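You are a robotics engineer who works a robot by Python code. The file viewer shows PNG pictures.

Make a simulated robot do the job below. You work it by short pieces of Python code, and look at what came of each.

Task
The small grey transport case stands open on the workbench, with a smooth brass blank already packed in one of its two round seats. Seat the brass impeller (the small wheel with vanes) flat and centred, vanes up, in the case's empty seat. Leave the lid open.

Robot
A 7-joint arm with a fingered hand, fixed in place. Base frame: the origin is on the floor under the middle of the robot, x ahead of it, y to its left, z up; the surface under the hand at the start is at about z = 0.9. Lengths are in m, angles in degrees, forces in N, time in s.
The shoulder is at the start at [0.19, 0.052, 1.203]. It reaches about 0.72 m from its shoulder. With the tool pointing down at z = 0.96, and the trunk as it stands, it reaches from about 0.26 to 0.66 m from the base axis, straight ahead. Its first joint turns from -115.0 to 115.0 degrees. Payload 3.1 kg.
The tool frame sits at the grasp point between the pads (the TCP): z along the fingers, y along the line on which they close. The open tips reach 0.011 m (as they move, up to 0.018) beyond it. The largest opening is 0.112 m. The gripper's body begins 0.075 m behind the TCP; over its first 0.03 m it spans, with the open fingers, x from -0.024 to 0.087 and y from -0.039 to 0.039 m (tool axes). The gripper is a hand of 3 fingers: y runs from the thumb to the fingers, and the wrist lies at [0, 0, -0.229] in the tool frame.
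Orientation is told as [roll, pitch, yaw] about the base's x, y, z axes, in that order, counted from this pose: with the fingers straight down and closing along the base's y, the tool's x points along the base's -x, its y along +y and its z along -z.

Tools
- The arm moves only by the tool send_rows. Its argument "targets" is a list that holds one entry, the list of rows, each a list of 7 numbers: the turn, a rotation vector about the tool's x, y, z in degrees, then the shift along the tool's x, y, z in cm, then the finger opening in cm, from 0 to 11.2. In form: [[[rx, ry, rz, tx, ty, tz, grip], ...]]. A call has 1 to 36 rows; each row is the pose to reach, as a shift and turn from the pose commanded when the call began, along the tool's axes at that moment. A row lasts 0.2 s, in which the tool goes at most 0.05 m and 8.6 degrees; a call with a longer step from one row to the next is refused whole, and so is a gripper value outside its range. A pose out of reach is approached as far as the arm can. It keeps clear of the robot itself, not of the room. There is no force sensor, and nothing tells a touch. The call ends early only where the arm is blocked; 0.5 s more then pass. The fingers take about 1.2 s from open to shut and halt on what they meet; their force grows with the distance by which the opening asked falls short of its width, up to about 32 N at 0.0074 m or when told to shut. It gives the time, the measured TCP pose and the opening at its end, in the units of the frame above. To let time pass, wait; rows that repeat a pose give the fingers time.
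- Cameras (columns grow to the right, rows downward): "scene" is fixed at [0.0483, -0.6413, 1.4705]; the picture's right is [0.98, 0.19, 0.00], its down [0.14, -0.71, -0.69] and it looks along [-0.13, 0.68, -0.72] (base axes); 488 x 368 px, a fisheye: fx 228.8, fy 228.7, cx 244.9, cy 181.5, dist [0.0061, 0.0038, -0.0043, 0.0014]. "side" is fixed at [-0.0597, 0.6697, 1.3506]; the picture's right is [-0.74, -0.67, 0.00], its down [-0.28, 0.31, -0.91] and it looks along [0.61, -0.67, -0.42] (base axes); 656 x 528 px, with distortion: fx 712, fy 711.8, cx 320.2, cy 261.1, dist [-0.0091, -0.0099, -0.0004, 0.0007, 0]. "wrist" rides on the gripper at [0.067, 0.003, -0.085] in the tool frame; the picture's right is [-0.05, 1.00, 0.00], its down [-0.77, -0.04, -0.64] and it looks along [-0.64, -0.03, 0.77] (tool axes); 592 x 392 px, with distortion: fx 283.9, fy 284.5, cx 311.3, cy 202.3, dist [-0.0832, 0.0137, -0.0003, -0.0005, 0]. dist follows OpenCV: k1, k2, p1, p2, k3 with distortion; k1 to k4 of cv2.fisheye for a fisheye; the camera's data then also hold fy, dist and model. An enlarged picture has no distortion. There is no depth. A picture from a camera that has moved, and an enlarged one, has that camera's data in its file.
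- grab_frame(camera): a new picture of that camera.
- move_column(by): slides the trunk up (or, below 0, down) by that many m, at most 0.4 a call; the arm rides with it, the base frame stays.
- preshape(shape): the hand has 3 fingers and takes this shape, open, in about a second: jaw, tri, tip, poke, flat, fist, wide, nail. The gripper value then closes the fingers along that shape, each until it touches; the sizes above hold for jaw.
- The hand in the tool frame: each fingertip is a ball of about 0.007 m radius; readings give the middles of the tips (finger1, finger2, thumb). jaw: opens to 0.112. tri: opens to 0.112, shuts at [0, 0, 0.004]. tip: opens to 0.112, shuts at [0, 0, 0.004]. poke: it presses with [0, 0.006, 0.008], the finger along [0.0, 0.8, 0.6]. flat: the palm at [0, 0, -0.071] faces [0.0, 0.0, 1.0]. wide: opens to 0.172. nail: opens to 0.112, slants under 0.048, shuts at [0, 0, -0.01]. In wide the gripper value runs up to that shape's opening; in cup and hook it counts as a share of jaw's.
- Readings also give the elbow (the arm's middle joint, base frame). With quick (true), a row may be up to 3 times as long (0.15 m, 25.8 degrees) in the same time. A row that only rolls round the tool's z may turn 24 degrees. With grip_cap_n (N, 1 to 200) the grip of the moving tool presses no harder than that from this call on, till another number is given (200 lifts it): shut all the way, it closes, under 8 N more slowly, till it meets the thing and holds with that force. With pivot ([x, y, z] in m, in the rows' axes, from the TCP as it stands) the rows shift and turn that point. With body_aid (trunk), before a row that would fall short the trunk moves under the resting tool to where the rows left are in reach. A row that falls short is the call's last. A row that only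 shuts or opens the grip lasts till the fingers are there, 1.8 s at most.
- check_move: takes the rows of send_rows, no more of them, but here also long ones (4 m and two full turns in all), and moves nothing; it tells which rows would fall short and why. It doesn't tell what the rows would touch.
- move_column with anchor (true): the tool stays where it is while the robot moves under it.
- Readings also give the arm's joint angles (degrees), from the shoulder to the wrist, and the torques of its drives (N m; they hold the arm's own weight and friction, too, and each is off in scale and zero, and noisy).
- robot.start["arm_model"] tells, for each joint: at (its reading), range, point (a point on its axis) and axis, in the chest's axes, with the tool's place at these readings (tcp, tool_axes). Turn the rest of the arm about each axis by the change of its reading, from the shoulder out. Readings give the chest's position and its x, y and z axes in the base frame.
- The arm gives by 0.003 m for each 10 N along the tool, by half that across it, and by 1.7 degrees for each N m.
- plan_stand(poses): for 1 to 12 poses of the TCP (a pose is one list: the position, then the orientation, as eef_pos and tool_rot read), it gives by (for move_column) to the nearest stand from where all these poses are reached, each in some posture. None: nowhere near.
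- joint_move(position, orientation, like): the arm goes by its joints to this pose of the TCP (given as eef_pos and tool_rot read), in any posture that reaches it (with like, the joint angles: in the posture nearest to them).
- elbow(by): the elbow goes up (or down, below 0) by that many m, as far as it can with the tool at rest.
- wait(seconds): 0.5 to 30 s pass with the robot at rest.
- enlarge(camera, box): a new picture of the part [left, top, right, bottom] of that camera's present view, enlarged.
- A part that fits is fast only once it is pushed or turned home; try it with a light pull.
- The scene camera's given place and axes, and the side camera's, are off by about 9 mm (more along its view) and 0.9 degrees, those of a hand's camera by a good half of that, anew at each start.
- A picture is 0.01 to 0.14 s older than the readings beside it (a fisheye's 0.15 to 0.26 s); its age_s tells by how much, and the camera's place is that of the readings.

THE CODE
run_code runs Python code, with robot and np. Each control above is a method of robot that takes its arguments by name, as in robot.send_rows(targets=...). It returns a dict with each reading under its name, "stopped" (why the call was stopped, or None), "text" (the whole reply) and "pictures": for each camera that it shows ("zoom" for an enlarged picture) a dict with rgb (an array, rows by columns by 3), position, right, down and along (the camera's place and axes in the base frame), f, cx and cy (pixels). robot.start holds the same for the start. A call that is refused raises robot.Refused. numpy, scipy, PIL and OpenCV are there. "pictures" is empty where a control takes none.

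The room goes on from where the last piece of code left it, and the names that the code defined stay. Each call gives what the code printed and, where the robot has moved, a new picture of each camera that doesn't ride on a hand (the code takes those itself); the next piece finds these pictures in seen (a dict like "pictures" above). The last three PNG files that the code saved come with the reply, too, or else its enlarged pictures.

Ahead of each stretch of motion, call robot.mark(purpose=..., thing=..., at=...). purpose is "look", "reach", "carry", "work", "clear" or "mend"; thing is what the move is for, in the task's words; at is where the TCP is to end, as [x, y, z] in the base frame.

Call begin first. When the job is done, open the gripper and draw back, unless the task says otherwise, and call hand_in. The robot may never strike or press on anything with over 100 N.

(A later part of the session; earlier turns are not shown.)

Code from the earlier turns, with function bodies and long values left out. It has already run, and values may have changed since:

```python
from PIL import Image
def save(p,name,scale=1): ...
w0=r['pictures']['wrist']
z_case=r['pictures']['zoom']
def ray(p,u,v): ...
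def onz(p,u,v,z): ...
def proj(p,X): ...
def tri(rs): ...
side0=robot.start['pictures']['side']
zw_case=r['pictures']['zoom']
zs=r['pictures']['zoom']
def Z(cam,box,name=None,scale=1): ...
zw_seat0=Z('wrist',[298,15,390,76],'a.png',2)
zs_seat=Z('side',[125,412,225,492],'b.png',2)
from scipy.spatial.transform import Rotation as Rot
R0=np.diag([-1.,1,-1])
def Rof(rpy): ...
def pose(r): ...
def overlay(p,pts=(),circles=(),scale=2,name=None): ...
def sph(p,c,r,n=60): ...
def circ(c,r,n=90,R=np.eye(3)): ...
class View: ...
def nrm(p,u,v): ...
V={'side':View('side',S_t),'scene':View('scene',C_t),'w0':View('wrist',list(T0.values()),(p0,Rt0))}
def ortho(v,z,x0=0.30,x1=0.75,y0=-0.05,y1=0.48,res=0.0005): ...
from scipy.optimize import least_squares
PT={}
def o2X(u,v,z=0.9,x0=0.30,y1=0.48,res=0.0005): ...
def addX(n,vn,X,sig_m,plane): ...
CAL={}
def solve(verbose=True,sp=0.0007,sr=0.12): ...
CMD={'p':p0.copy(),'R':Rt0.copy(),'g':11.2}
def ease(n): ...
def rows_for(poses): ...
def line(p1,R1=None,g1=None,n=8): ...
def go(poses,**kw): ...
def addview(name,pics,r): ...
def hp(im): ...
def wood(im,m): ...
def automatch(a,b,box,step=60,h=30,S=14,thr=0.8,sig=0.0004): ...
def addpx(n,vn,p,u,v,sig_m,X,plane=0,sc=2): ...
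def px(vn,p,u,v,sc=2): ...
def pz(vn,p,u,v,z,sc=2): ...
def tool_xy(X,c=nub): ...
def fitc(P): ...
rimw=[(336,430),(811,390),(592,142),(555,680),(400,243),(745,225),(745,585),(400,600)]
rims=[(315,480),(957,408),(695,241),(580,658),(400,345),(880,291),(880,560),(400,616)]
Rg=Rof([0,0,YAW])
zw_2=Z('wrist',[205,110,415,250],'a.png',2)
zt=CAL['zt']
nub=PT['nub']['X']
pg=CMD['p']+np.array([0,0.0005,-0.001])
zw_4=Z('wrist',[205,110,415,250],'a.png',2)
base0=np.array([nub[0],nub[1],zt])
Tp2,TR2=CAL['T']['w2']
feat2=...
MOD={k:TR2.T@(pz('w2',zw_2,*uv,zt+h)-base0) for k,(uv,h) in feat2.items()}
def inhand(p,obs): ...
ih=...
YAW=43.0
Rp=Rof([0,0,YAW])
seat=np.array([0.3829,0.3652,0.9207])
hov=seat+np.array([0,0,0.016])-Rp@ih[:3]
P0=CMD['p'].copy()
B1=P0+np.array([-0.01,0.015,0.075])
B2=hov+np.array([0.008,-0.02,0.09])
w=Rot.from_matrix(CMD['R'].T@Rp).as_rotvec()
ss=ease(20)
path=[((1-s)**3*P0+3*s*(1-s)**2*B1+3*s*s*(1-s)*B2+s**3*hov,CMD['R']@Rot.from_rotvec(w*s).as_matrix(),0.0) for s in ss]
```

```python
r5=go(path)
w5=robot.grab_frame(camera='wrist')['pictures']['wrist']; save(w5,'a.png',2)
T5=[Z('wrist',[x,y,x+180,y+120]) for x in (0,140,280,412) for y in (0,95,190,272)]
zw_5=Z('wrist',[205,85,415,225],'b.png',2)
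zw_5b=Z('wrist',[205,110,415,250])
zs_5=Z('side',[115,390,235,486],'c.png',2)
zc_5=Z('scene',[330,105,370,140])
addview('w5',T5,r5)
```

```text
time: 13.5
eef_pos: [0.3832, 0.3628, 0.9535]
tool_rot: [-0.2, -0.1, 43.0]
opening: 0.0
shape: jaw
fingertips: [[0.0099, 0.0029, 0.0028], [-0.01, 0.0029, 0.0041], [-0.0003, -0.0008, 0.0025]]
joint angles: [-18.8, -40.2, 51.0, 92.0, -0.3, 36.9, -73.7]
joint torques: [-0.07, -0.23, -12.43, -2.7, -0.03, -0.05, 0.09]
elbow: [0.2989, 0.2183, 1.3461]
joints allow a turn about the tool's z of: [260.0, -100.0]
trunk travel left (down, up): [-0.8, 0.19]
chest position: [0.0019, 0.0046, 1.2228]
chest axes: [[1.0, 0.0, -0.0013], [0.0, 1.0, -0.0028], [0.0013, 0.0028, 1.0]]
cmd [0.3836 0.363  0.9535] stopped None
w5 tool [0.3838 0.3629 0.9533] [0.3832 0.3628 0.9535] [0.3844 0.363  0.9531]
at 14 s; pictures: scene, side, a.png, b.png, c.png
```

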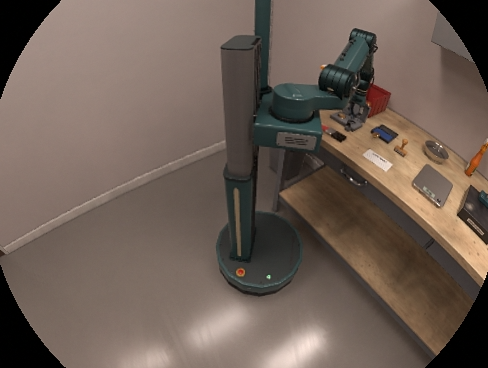

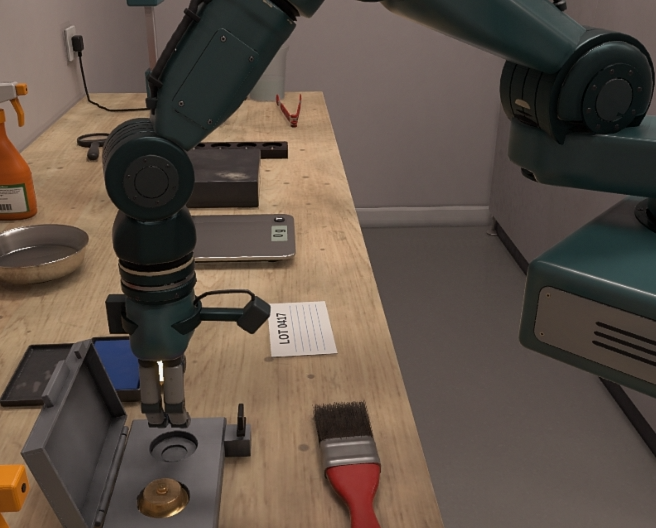

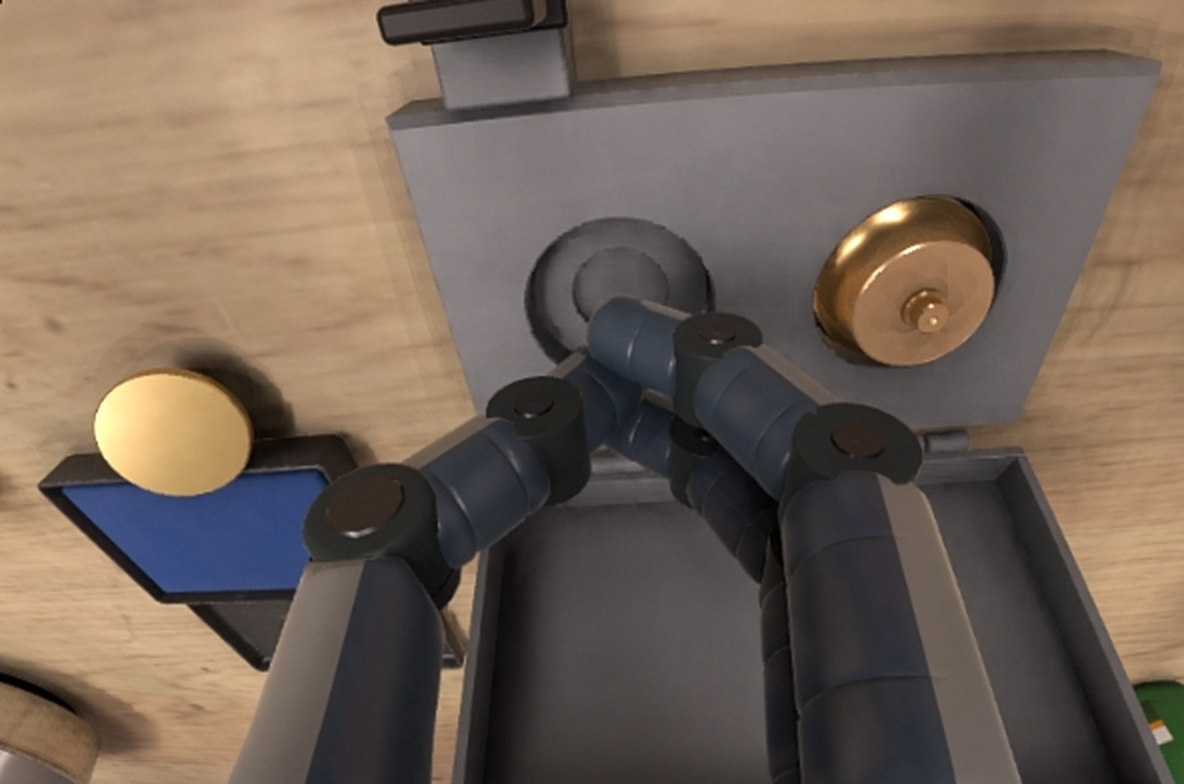

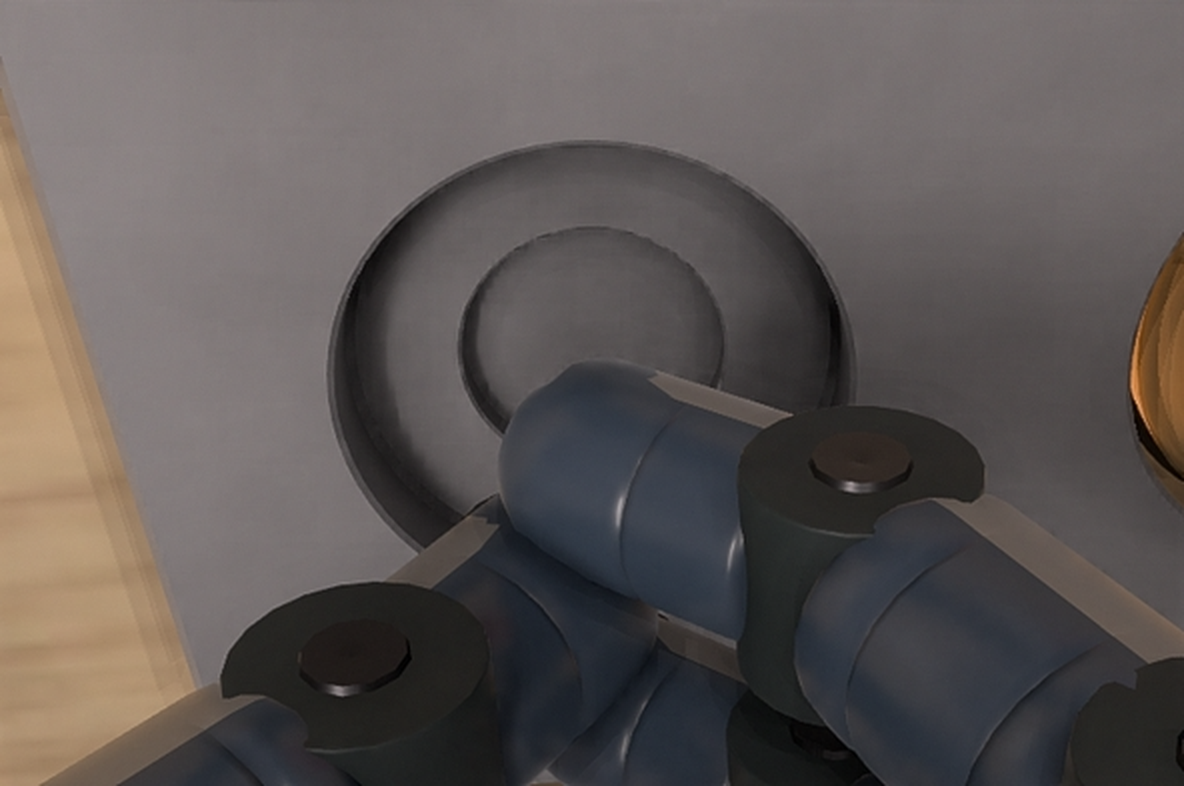

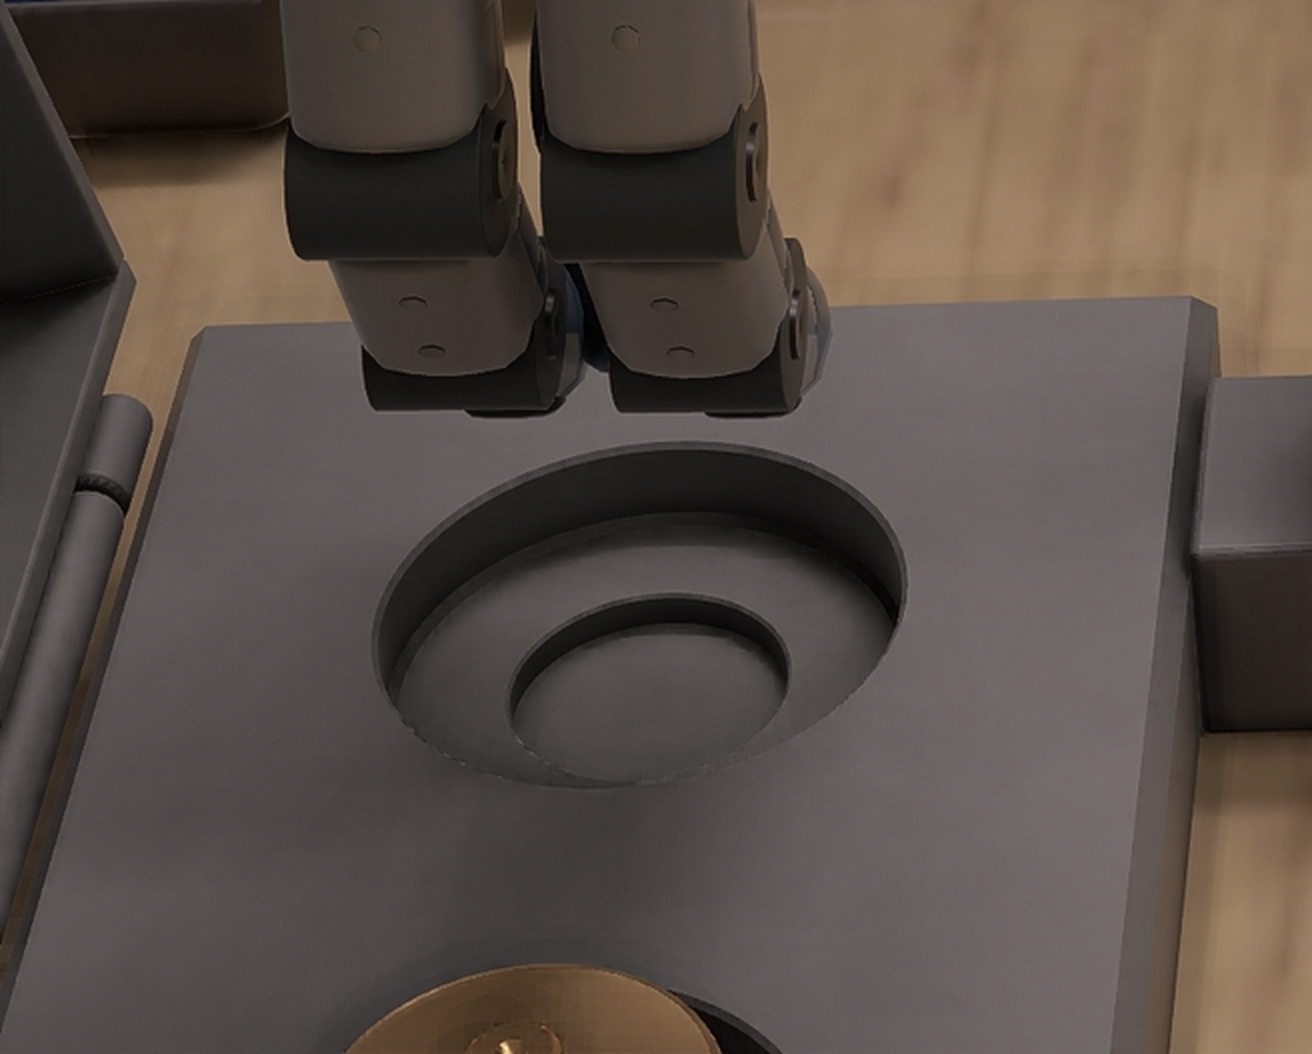

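```python
zw_d=Z('wrist',[10,150,190,270],'a.png',2)
zc_d=Z('scene',[355,115,400,155],'b.png',2)
zs_d=Z('side',[90,320,230,432],'c.png',2)
```

```text
at 14 s; pictures: a.png, b.png, c.png
```

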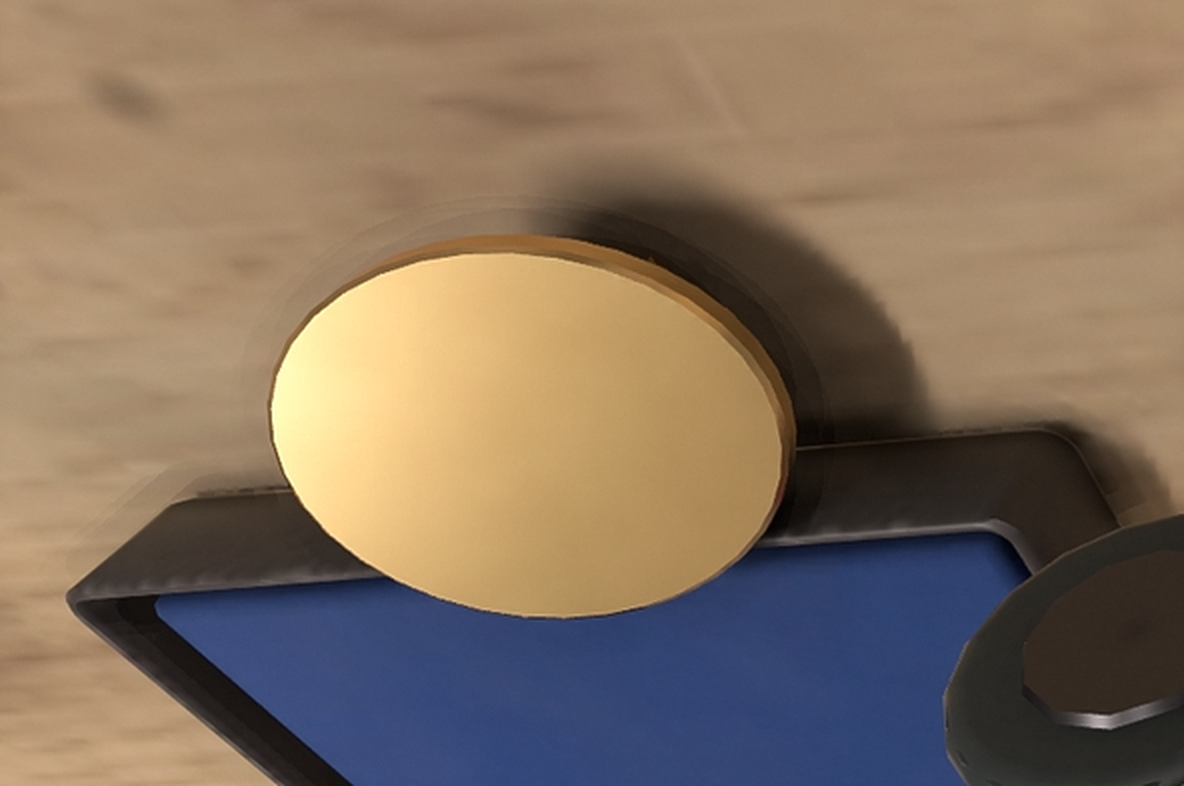

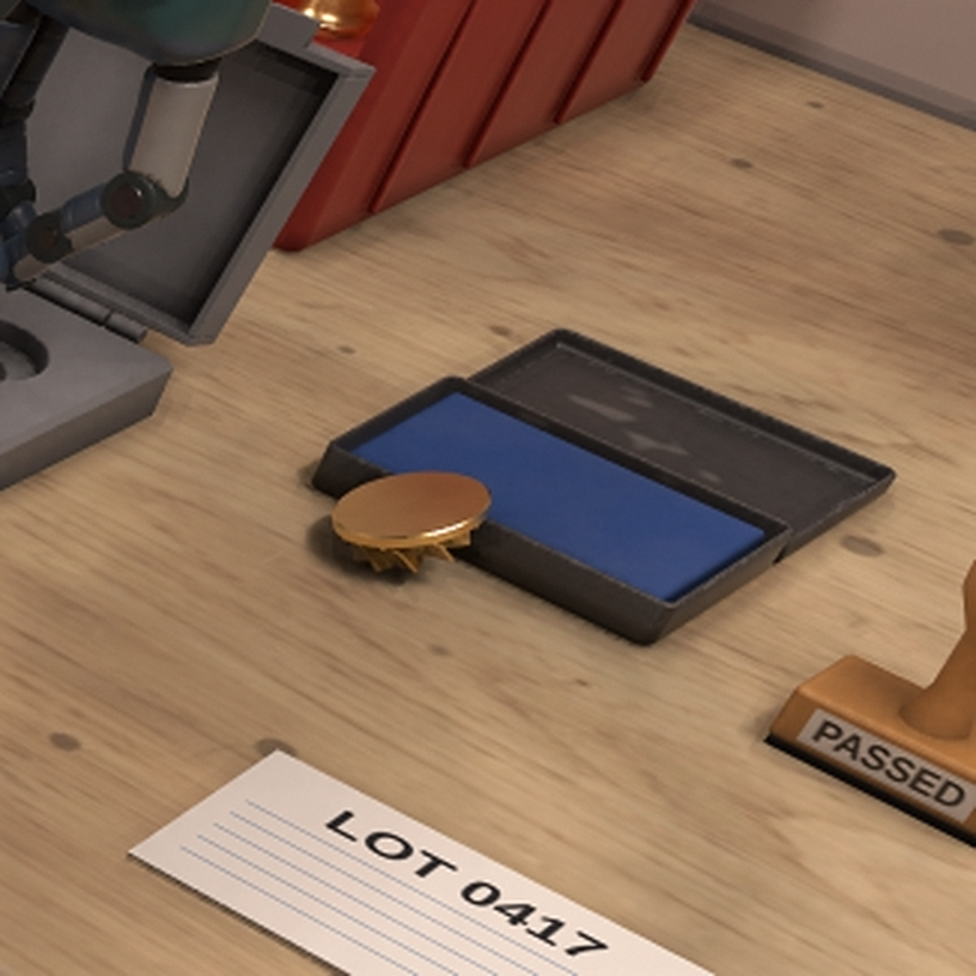

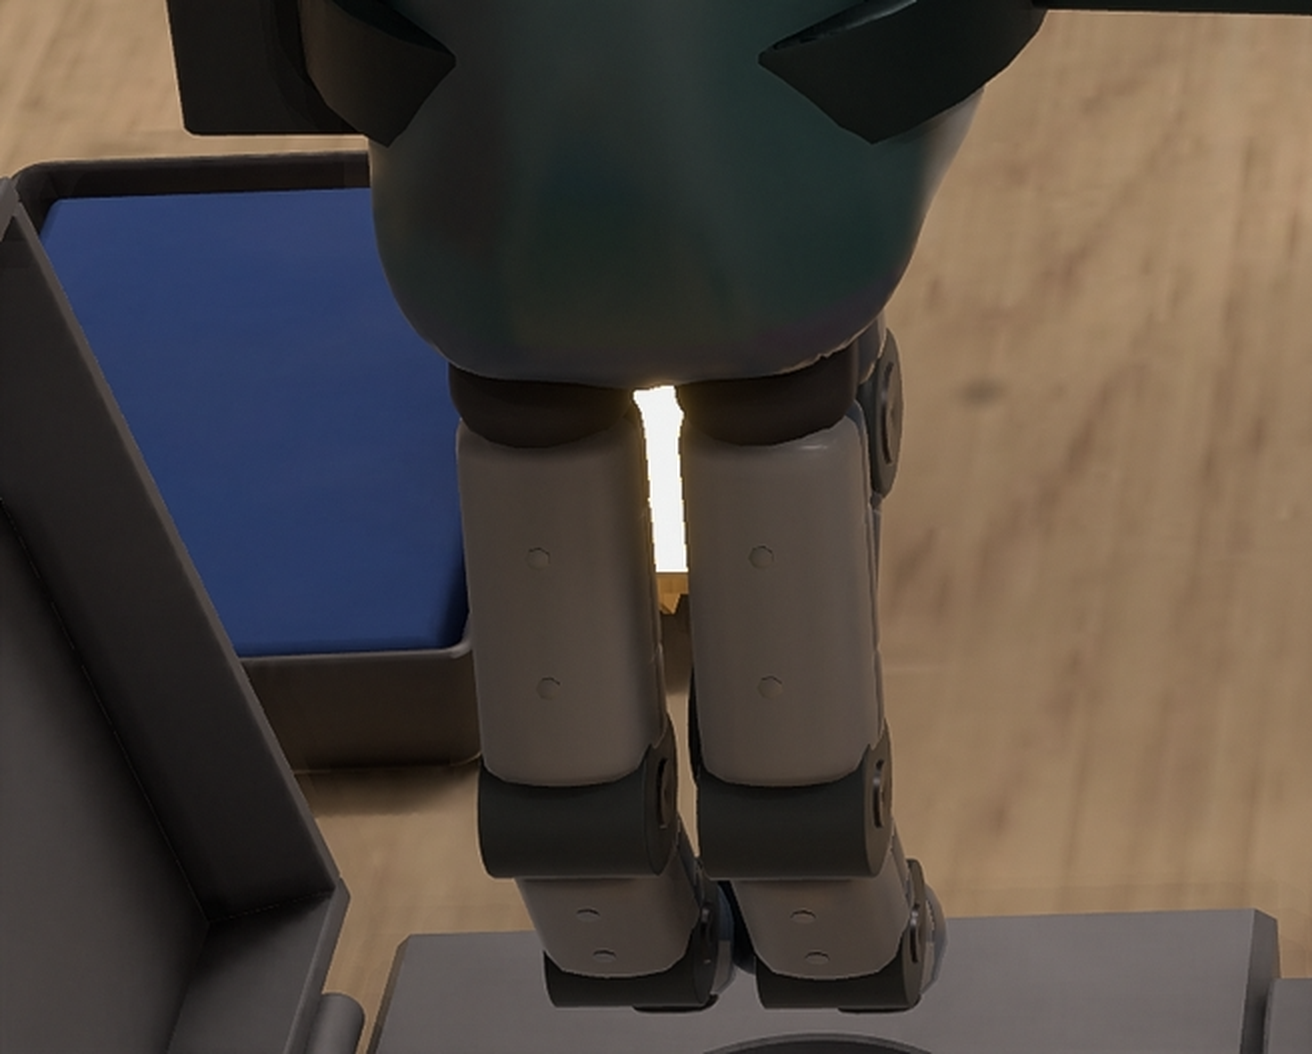

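```python
automatch('w5','w0',(0.33,0.62,0.17,0.48),step=40,h=24,thr=.7)
addpx('k2','w5',w5,398,130,.0003,[0.377,0.306,0.92]); addpx('k2','side',zs_5,1190,296,.0003,[0.377,0.306,0.92]); addpx('k2','w0',zw_case,186,360,.0003,[0.377,0.306,0.92])
addpx('blank','w5',w5,931,319,.0003,[0.343,0.408,0.933]); addpx('blank','side',zs_seat,482,972,.0003,[0.343,0.408,0.933])
solve(); zt=CAL['zt']
print(PT['k2'],PT['blank'])
ew=[(273,410),(290,345),(360,282),(430,258),(510,253),(600,266),(680,301),(750,365),(782,450),(765,530),(690,592),(560,618),(450,602),(350,556),(290,482)]
ec=[(333,518),(345,494),(385,475),(425,472),(468,479),(491,499),(478,519),(440,534),(395,539),(355,533)]
def fitdisc(obs,c0,n0,r=.0202,free_r=False):
    def res(x):
        n=np.array(n0,float)+np.cross(n0,[1,0,0])*x[3]+np.cross(n0,np.cross(n0,[1,0,0]))*x[4]; n/=np.linalg.norm(n); out=[]
        for vn,p,pts,wt in obs:
            for u,v in pts:
                o,d=px(vn,p,u,v); X=o+d*((x[:3]-o)@n)/(d@n); out.append((np.linalg.norm(X-x[:3])-r-(x[5] if free_r else 0))*1e3*wt)
        res.n=n; return out+[x[5]*1e-3]
    s=least_squares(res,np.r_[c0,0,0,0],x_scale=[1e-3]*3+[.02]*2+[1e-3]); res(s.x)
    n=res.n; print('centre',s.x[:3],'n',n,'tilt',np.degrees(np.arccos(n[2])).round(1),'azim',np.degrees(np.arctan2(n[1],n[0])).round(0),'rms',np.sqrt(np.mean(s.fun**2)).round(2),'dr',s.x[5]); return s.x[:3],n
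cD,nD=fitdisc([('w5',zw_d,ew,1),('scene',zc_d,ec,.4)],[0.49,0.285,0.92],[0,0,1.])
fitdisc([('w5',zw_d,ew,1)],cD,nD)
print('height',cD[2]-zt)
A=ortho(V['w5'],zt+0.012,x0=.33,x1=.63,y0=.2,y1=.48)[0]; B=ortho(V['w0'],zt+0.012,x0=.33,x1=.63,y0=.2,y1=.48)[0]
Image.fromarray(np.hstack([A,B])).save('a.png')
C_now=View('scene',[Z('scene',[x,y,x+64,y+48]) for x in (325,370) for y in (105,135,165)]); C_now.oc,C_now.Rc=V['scene'].oc,V['scene'].Rc
A=ortho(C_now,zt+0.012,x0=.33,x1=.73,y0=.08,y1=.48)[0]; B=ortho(V['scene'],zt+0.012,x0=.33,x1=.73,y0=.08,y1=.48)[0]
Image.fromarray(np.hstack([A,B])).save('b.png')
```

```text
w5 w0 9 [ 0.3346 -1.3291] [0.1143 0.1104]
side [ 0.3 -9.1 -1.5] [ 0.01  0.39 -0.13] sd [1.4 1.4 1.1] [0.06 0.05 0.11]
scene [-7.9 -7.4 -6.2] [0.21 0.32 0.06] sd [2.6 2.5 2.4] [0.11 0.09 0.14]
wrist [-4.3  1.4  2.4] [0.05 0.7  0.2 ] sd [0.3 0.4 0.4] [0.1  0.09 0.13]
w0 [0.43 0.33 0.03] [0.04 0.06 0.09]
w1 [ 0.01 -0.91 -0.03] [-0.04 -0.03 -0.06]
w2 [0.05 1.02 0.3 ] [ 0.01 -0.04 -0.02]
w5 [-0.41 -0.2  -0.2 ] [-0.    0.03 -0.01]
table 0.901 0.0006 rms 0.28 tips [0.8 0.3 0.4 0.4 0.5 0.5 0.7 0.2 0.4 0.5 0.6 0.7]
{'X': array([0.3807, 0.3071, 0.9214]), 'plane': 0} {'X': array([0.3369, 0.4116, 0.9334]), 'plane': 0}
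centre [0.498  0.2926 0.9208] n [-0.3437  0.095   0.9342] tilt 20.9 azim 165.0 rms 0.2 dr 0.0
centre [0.5003 0.2921 0.9192] n [-0.3707  0.105   0.9228] tilt 22.7 azim 164.0 rms 0.13 dr 0.0
height 0.019817576088907773
at 14 s; pictures: a.png, b.png
```

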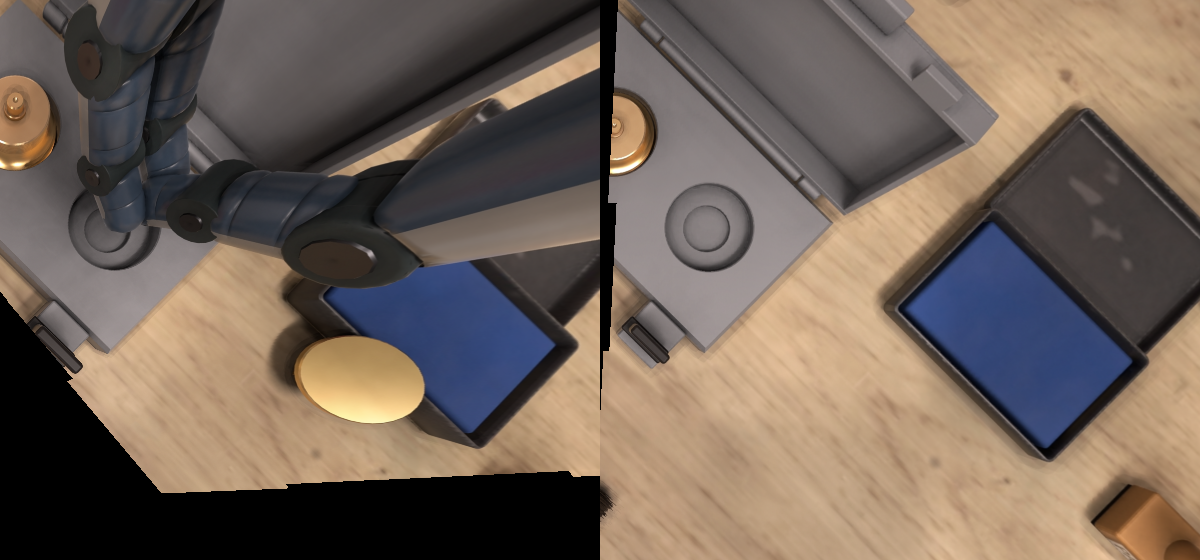

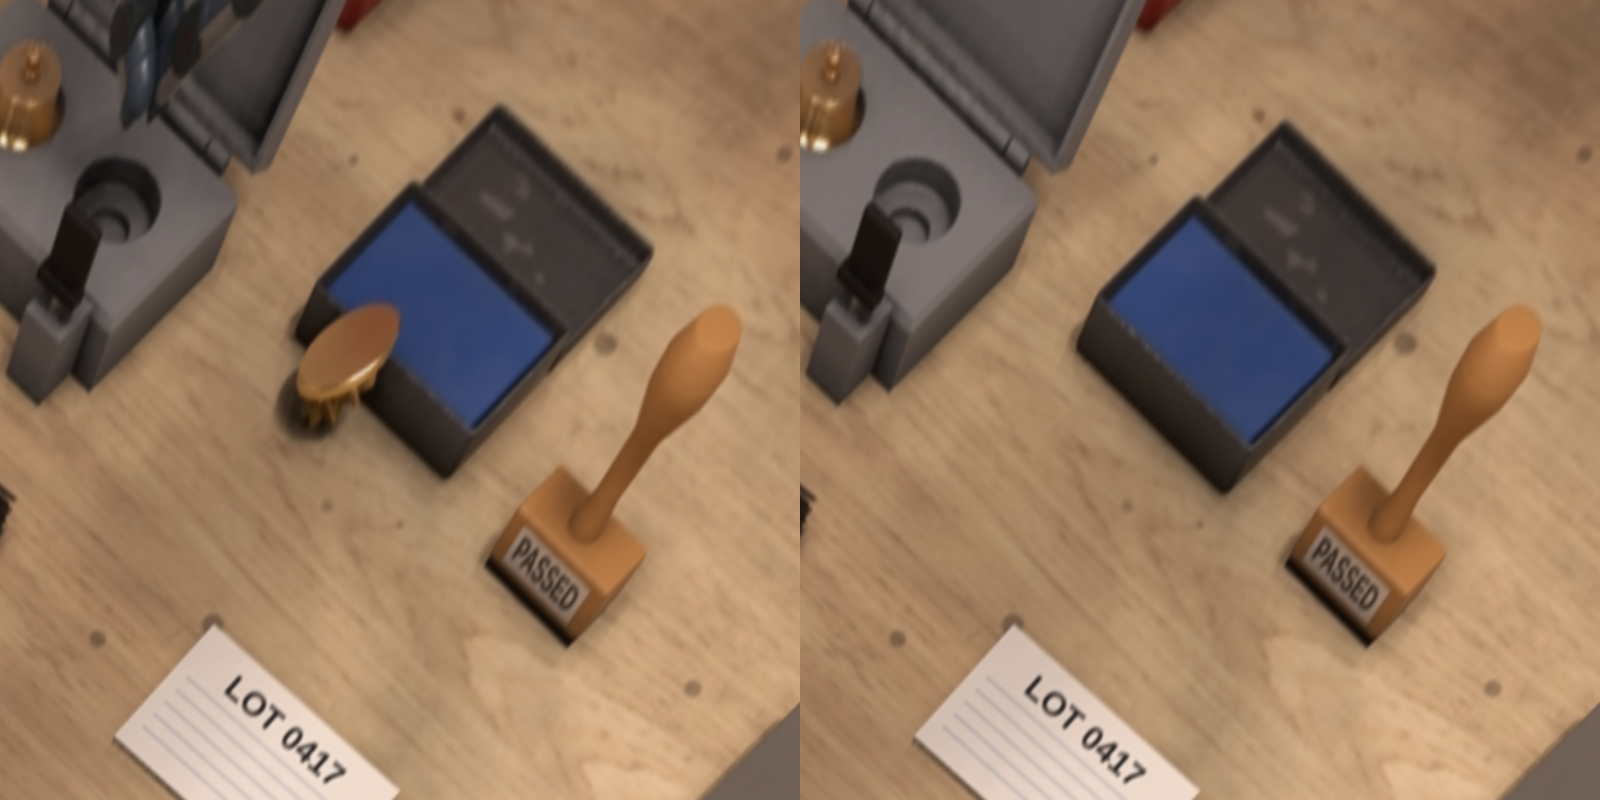

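```python
N=np.array([np.cos(np.radians(43)),np.sin(np.radians(43)),0]); Aa=np.array([-N[1],N[0],0])
def na(X): return np.array([X@N,X@Aa,X[2]-zt]).round(4)
def XY(n,a,h): return n*N+a*Aa+np.array([0,0,zt+h])
print('imp',na(cD),'seat',na(seat))
for nm,w_,c_ in [('pad top near-left',(68,598),(668,606)),('pad bottom near-left',(182,499),(651,644)),('pad bottom right',(1062,429),(313,485))]:
    X,e=tri([px('w5',zw_d,*w_),px('scene',zc_d,*c_)]); print(nm,na(X),np.round(e,4))
print([na(pz('w5',zw_d,*q,zt)) for q in [(215,495),(285,490),(810,448),(1000,431)]])
X,e=tri([px('side',zs_d,470,645),px('scene',zc_d,329,442)]); print('pad top right',na(X),e)
print('bench edge',[na(onz(V['side'].cal(side0),*q,zt)) for q in [(440,528),(400,370),(360,228)]])
print('lid',na(np.array([0.4742,0.3962,1.0071])), na(PT['k1']['X']),na(PT['k2']['X']))
print('brush',[na(onz(V['side'].cal(side0),*q,zt+.01)) for q in [(314,405),(366,402),(323,470)]])
print('stamp',[na(onz(V['side'].cal(side0),*q,zt)) for q in [(150,327),(173,327)]])
print('card',[na(PT[k]['X']) for k in ('c1','c2','c3','c4')])
q=V['scene'].cal(zc_d); Rd=Rot.align_vectors([nD],[[0,0,1]])[0].as_matrix()
zc_e=Z('scene',[365,130,385,143]); q=V['scene'].cal(zc_e)
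overlay(q,[cD,cD-nD*.0204],[circ(cD,.0202,R=Rd),circ(cD-nD*.0151,.015,R=Rd,n=40)],name='a.png')
zs_h=Z('side',[80,100,300,440],'b.png',2)
```

```text
imp [ 0.5637 -0.1256  0.0198] seat [0.5291 0.006  0.0197]
pad top near-left [ 0.5869 -0.1952  0.0154] [0.0001 0.0001]
pad bottom near-left [ 0.5877 -0.196   0.0009] [0.0012 0.0012]
pad bottom right [ 0.5811 -0.0889  0.0007] [0.0005 0.0005]
[array([ 0.5866, -0.1914,  0.    ]), array([ 0.5862, -0.1827,  0.    ]), array([ 0.5826, -0.1186,  0.    ]), array([ 0.5811, -0.0961,  0.    ])]
pad top right [ 0.58   -0.088   0.0166] [np.float64(1.1453630845098138e-05), np.float64(1.14536308448818e-05)]
bench edge [array([0.2981, 0.0879, 0.    ]), array([ 0.3035, -0.1442,  0.    ]), array([ 0.3197, -0.56  ,  0.    ])]
lid [ 0.617  -0.0336  0.1061] [ 0.5745 -0.033   0.019 ] [ 0.4878 -0.0351  0.0204]
brush [array([ 0.4005, -0.0672,  0.01  ]), array([ 0.3474, -0.0717,  0.01  ]), array([0.3935, 0.0284, 0.01  ])]
stamp [array([ 0.6015, -0.2416,  0.    ]), array([ 0.5731, -0.2414,  0.    ])]
card [array([ 0.4486, -0.1703,  0.002 ]), array([ 0.4597, -0.2961,  0.0025]), array([ 0.3846, -0.3025,  0.0026]), array([ 0.3732, -0.1771,  0.0018])]
at 14 s; pictures: a.png, b.png
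```

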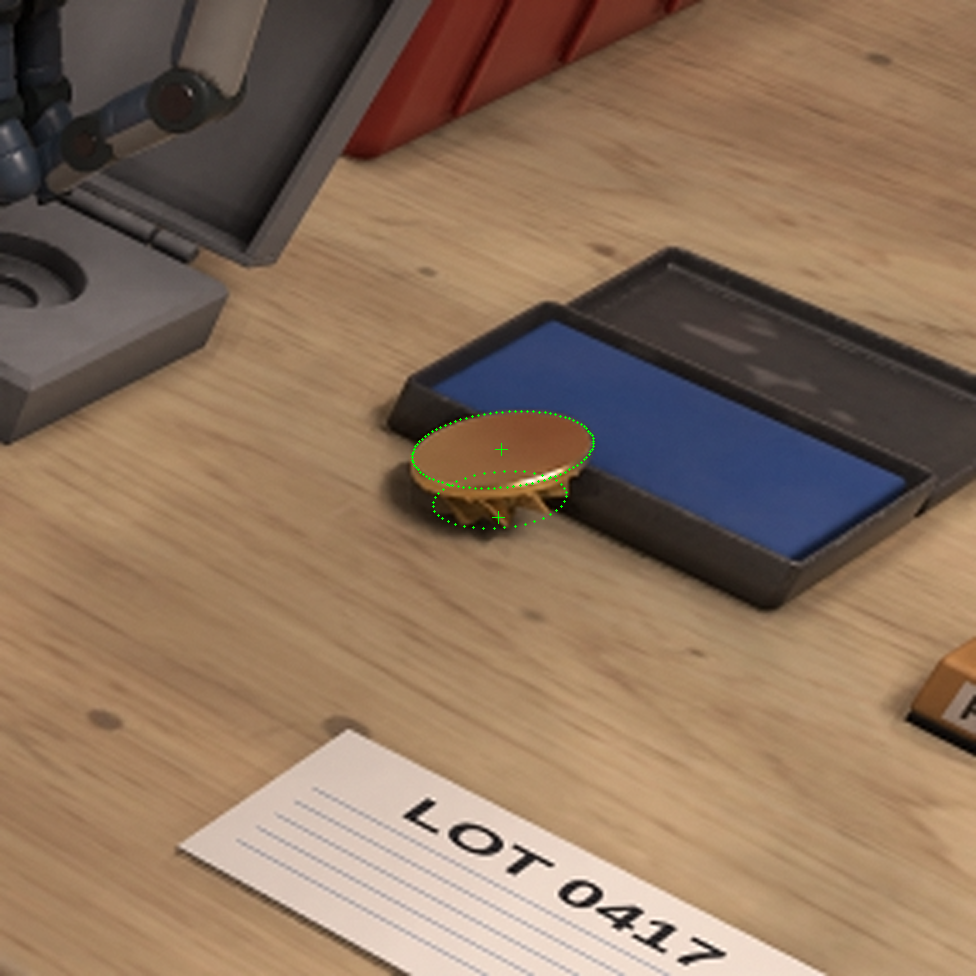

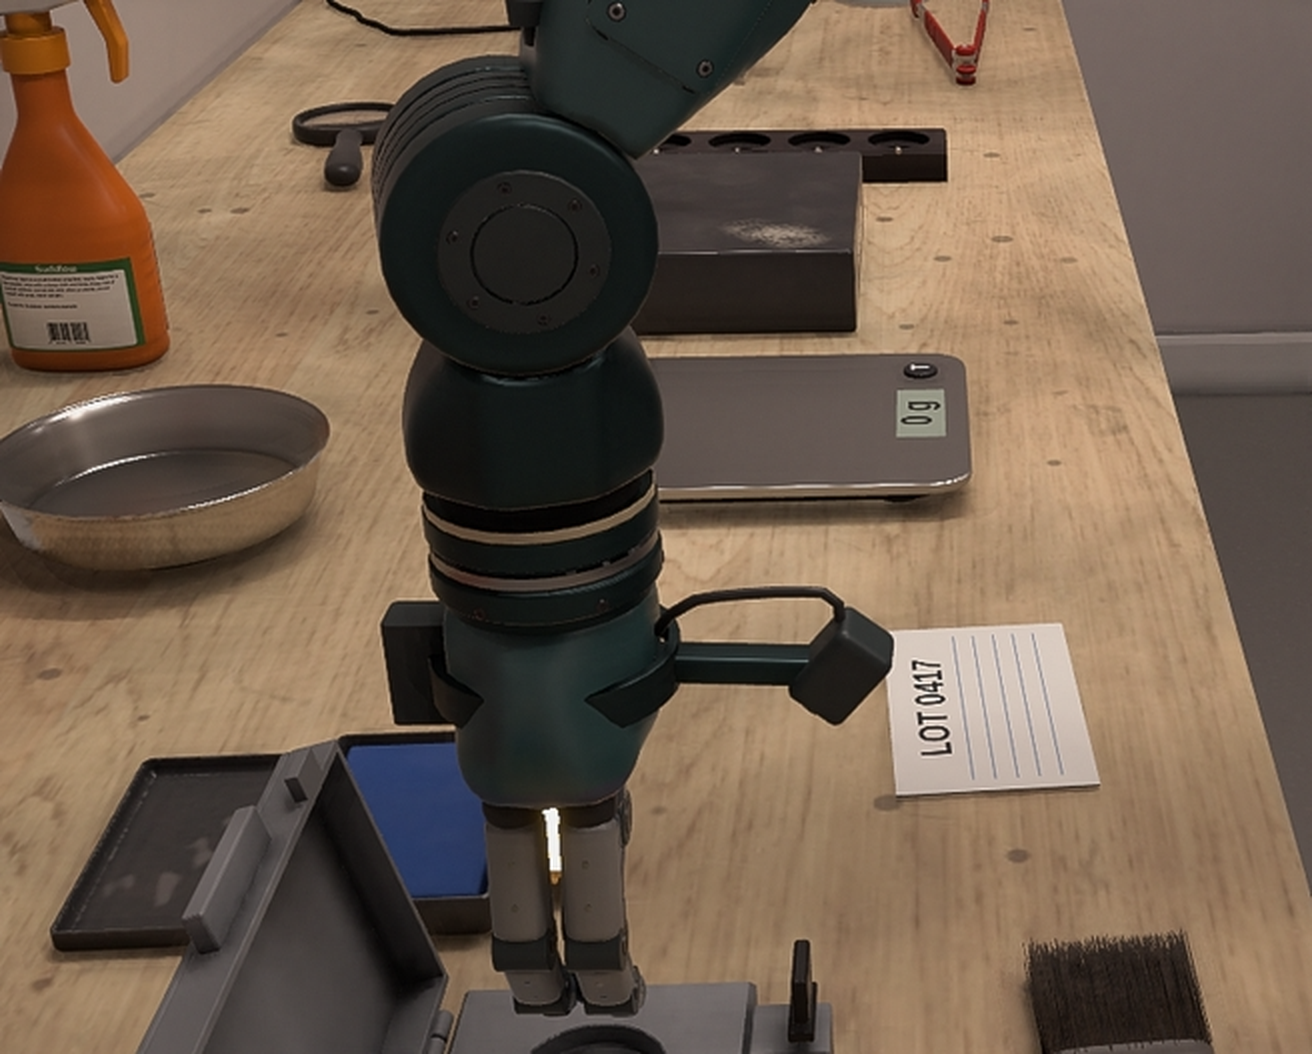

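```python
def Rzy(z,y):
    z=np.array(z,float);z/=np.linalg.norm(z);y=np.array(y,float);y-=z*(y@z);y/=np.linalg.norm(y);return np.stack([np.cross(y,z),y,z],1)
def rpy(R): return Rot.from_matrix(R@R0).as_euler('xyz',degrees=True)
def az(d): return np.array([np.cos(np.radians(d)),np.sin(np.radians(d)),0])
def inplane(n,d):
    v=az(d); v[2]=-(v@n)/n[2]; return v/np.linalg.norm(v)
def hand_spheres(g):  # g in cm
    y=g/200+0.0075; S=[]
    for x,sg in ((.01,1),(-.01,1),(0,-1)):
        tip=np.array([x,sg*y,.004]); pip=np.array([x,sg*(0.058-max(0,.03-y)*.35),-.036]); dip=tip+(pip-tip)*0.38; mcp=np.array([x,sg*.028,-.08])
        S+=[(tip,.008),(dip,.0105),((dip+pip)/2,.0095),(pip,.0125),((pip+mcp)/2,.012)]
    for yy in (-.018,.018): S+=[(np.array([0,yy,-.095]),.027)]
    S+=[(np.array([.074,.003,-.092]),.017),(np.array([.05,.003,-.095]),.008),(np.array([-.036,0,-.092]),.011),(np.array([-.036,0,-.112]),.011)]
    S+=[(np.array([0,0,-z]),.04) for z in (.14,.18)]+[(np.array([0,0,-.229]),.05)]
    return S
BOX={'case':([.485,-.035,0],[.577,.115,.0205]),'latch':([.458,-.026,0],[.487,.004,.049]),'pad':([.581,-.197,0],[.71,-.087,.016]),'stamp':([.572,-.305,0],[.603,-.24,.08]),
'brush':([.345,-.072,0],[.402,.15,.018]),'blank':([.512,.055,0],[.543,.087,.033]),'bench':([.30,-1,-.05],[1,1,0])}
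for i in range(6):
    h0=.02+i*.018; BOX['lid%d'%i]=([.570+(h0-.02)*.27,-.037,h0],[.605+(h0-.02)*.4,.118,h0+.018])
def clear(poses,show=6):
    best={}
    for i,(p,R,g) in enumerate(poses):
        for j,(c,r) in enumerate(hand_spheres(g if g>0 else 2.5)):
            X=p+R@c; q=np.array([X@N,X@Aa,X[2]-zt])
            for k,(lo,hi) in BOX.items():
                d=np.linalg.norm(np.maximum(0,np.maximum(np.array(lo)-q,q-np.array(hi))))-r
                if d<best.get(k,(9,))[0]: best[k]=(d,i,j)
    print([(k,round(v[0]*1e3,1),v[1],v[2]) for k,v in sorted(best.items(),key=lambda kv:kv[1][0])[:show]])
def steps(poses):
    P=[(CMD['p'],CMD['R'])]+[(q[0],q[1]) for q in poses]
    print('max step',max(np.linalg.norm(a[0]-b[0]) for a,b in zip(P,P[1:])).round(4),max(np.degrees(Rot.from_matrix(a[1].T@b[1]).magnitude()) for a,b in zip(P,P[1:])).round(2),'rows',len(poses))
nD=nD+np.array([-0.3707,0.105,0.9228]); nD/=np.linalg.norm(nD); cD=np.array([0.4988,0.2924,0.9208])
Rk=Rzy(-nD,inplane(nD,-57)); print(rpy(Rk))
preK=cD+nD*0.045
def trap(n,ra=0.22):
    t=np.linspace(0,1,n*20+1); v=np.clip(np.minimum(t,1-t)/ra,0,1); v=np.sin(v*np.pi/2)**1; s=np.cumsum(v); s=(s-s[0])/(s[-1]-s[0]); return s[20::20]
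n=30; ss=trap(n,.16); e0=rpy(CMD['R']); e1=rpy(Rk); 
P0=CMD['p'].copy(); B1=XY(.515,-.03,.105); B2=XY(.53,-.12,.115)
path=[]
for i,s in enumerate(ss):
    u=1-(1-s)**1.6
    yaw=e0[2]+(e1[2]-e0[2])*s
    Ry=Rof([0,0,yaw]); tl=Rot.from_matrix(Rk@Rof([0,0,e1[2]]).T).as_rotvec()
    R=Rot.from_rotvec(tl*np.clip((s-.2)/.8,0,1)).as_matrix()@Ry
    path.append(((1-u)**3*P0+3*u*(1-u)**2*B1+3*u*u*(1-u)*B2+u**3*preK,R,5.2*np.clip((i+1)/14,0,1)))
steps(path); clear(path)
print(robot.check_move(targets=[rows_for(path)])['text'])
pk=cD-nD*0.0; clear([(pk,Rk,5.0)])
def Rpitch(beta): # hand points along +n, beta under the horizontal, camera on top
    b=np.radians(beta); return Rzy(N*np.cos(b)-np.array([0,0,1])*np.sin(b),-Aa)
keys=[path[-1],(pk,Rk,5.0),(XY(.515,-.14,.035),Rpitch(45),3.6),(XY(.515,-.14,.019),Rpitch(25),3.6),(XY(.515,-.14,.02),Rpitch(70),5.),(XY(.515,-.14,.02),Rpitch(110),5.),(XY(.515,-.14,.03),Rpitch(60),3.),(XY(.515,-.14,.022),Rpitch(20),3.)]
for k in keys: clear([k],3)
print(robot.plan_stand(poses=[[*map(float,k[0]),*map(float,rpy(k[1]))] for k in keys])['text'])
print(robot.check_move(targets=[rows_for([path[9],path[19]]+keys)])['text'])
```

```text
[  17.1868   13.5813 -142.8458]
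max step 0.0103 7.18 rows 30
[('lid5', np.float64(4.2), 9, 8), ('lid2', np.float64(11.2), 29, 13), ('lid4', np.float64(12.4), 9, 8), ('lid3', np.float64(15.3), 29, 13), ('lid1', np.float64(16.8), 29, 13), ('case', np.float64(21.5), 0, 0)]
would fall short: row 28, 29, 30 (row 28: joint 7 at its end (1 is at the shoulder); short by 0.001 m and 67.0 degrees; another posture of the arm reaches the last pose; with body_aid the robot looks for a place from which the rows are in reach)
fingertips at the last pose, as now bent (base frame): [[0.493, 0.3, 0.963], [0.478, 0.288, 0.958], [0.483, 0.297, 0.961]]
[('bench', np.float64(-1.3), 0, 10), ('pad', np.float64(2.3), 0, 11), ('lid0', np.float64(10.9), 0, 13), ('lid1', np.float64(12.1), 0, 13), ('case', np.float64(17.4), 0, 13), ('lid2', np.float64(20.4), 0, 13)]
[('lid2', np.float64(11.2), 0, 13), ('lid3', np.float64(15.3), 0, 13), ('lid1', np.float64(16.8), 0, 13)]
[('bench', np.float64(-1.3), 0, 10), ('pad', np.float64(2.3), 0, 11), ('lid0', np.float64(10.9), 0, 13)]
[('bench', np.float64(17.1), 0, 5), ('latch', np.float64(46.3), 0, 13), ('case', np.float64(50.4), 0, 13)]
[('bench', np.float64(0.2), 0, 5), ('case', np.float64(38.0), 0, 13), ('brush', np.float64(43.1), 0, 15)]
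[('bench', np.float64(4.8), 0, 5), ('case', np.float64(45.1), 0, 13), ('latch', np.float64(45.9), 0, 13)]
[('bench', np.float64(4.8), 0, 0), ('stamp', np.float64(42.4), 0, 3), ('pad', np.float64(43.4), 0, 1)]
[('bench', np.float64(13.5), 0, 5), ('latch', np.float64(48.2), 0, 13), ('pad', np.float64(49.5), 0, 0)]
[('bench', np.float64(3.2), 0, 5), ('case', np.float64(39.2), 0, 13), ('brush', np.float64(39.3), 0, 15)]
by: 0.0
would fall short: row 3, 4, 5, 6, 7, 8, 9, 10 (row 3: joint 7 at its end (1 is at the shoulder); short by 0.004 m and 56.0 degrees; another posture of the arm reaches the last pose; with body_aid the robot looks for a place from which the rows are in reach)
fingertips at the last pose, as now bent (base frame): [[0.479, 0.251, 0.932], [0.474, 0.247, 0.912], [0.473, 0.251, 0.922]]
at 14 s; pictures: scene, side
```

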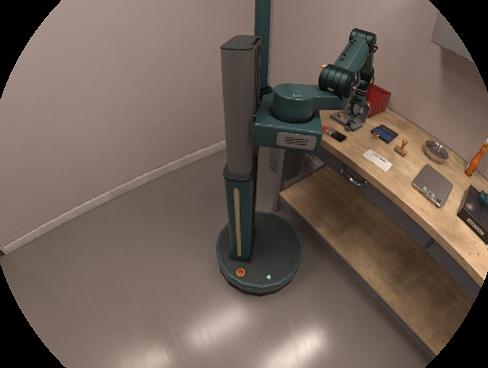

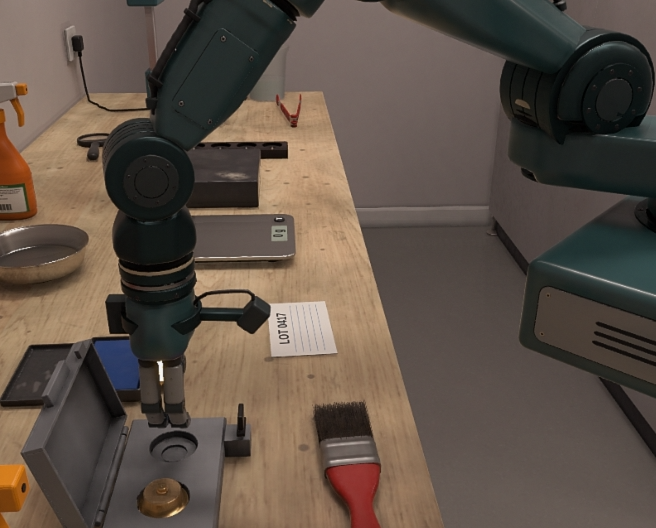

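```python
def rows_for(poses):
    out=[]; prev=np.zeros(3)
    for p,R,g in poses:
        v=Rot.from_matrix(CMD['R'].T@R).as_rotvec(); a=np.linalg.norm(v)
        if a>1e-6:
            v2=v/a*(a-2*np.pi)
            if np.linalg.norm(v2-prev)<np.linalg.norm(v-prev): v=v2
        prev=v
        out.append([*np.degrees(v),*(CMD['R'].T@(p-CMD['p'])*100),g])
    return [[float(round(a,4)) for a in r] for r in out]
n=28; ss=trap(n,.16); B1=XY(.495,-.05,.115); B2=XY(.525,-.135,.115)
path=[]
for i,s in enumerate(ss):
    u=1-(1-s)**2.0
    Ry=Rof([0,0,e0[2]+(e1[2]-e0[2])*s]); tl=Rot.from_matrix(Rk@Rof([0,0,e1[2]]).T).as_rotvec()
    R=Rot.from_rotvec(tl*np.clip((s-.2)/.8,0,1)).as_matrix()@Ry
    path.append(((1-u)**3*P0+3*u*(1-u)**2*B1+3*u*u*(1-u)*B2+u**3*preK,R,5.2*np.clip((i+1)/14,0,1)))
steps(path); clear(path)
print(robot.check_move(targets=[rows_for(path)])['text'])
print(robot.check_move(targets=[rows_for([path[9],path[19]]+keys)])['text'])
print(np.array(rows_for(path))[::3])
```

```text
max step 0.016 7.69 rows 28
[('lid2', np.float64(11.2), 27, 13), ('lid3', np.float64(15.3), 27, 13), ('lid5', np.float64(15.8), 19, 17), ('lid1', np.float64(16.8), 27, 13), ('latch', np.float64(20.9), 1, 0), ('case', np.float64(22.6), 0, 0)]
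every row is in reach
fingertips at the last pose, as now bent (base frame): [[0.493, 0.3, 0.963], [0.478, 0.288, 0.958], [0.483, 0.297, 0.961]]
would fall short: row 8, 9 (row 8: the arm can't take that pose from this posture; short by 0.0 m and 51.0 degrees; another posture of the arm reaches the last pose; with body_aid the robot looks for a place from which the rows are in reach)
fingertips at the last pose, as now bent (base frame): [[0.479, 0.251, 0.932], [0.474, 0.247, 0.912], [0.473, 0.251, 0.922]]
[[  0.       0.       1.3678   0.1415  -0.239   -0.2712   0.3714]
 [  0.       0.      18.0176   1.2267  -3.2129  -2.8299   1.4857]
 [  0.3054  -0.4003  40.5813   1.3668  -6.8765  -4.5134   2.6   ]
 [  1.7557  -3.5879  63.3985   0.7034  -9.5861  -4.7801   3.7143]
 [  1.9963  -7.5511  86.145   -0.2463 -11.1986  -4.1976   4.8286]
 [  0.7504 -12.1211 108.7663  -1.1803 -11.883   -3.2209   5.2   ]
 [ -2.318  -17.0911 131.1867  -1.9415 -11.9603  -2.2007   5.2   ]
 [ -7.6367 -22.1916 153.2931  -2.4611 -11.778   -1.392    5.2   ]
 [-15.5532 -26.942  174.415   -2.7134 -11.6183  -0.9648   5.2   ]
 [-20.5504 -29.0091 184.3689  -2.7434 -11.5962  -0.9125   5.2   ]]
at 14 s; pictures: scene, side
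```

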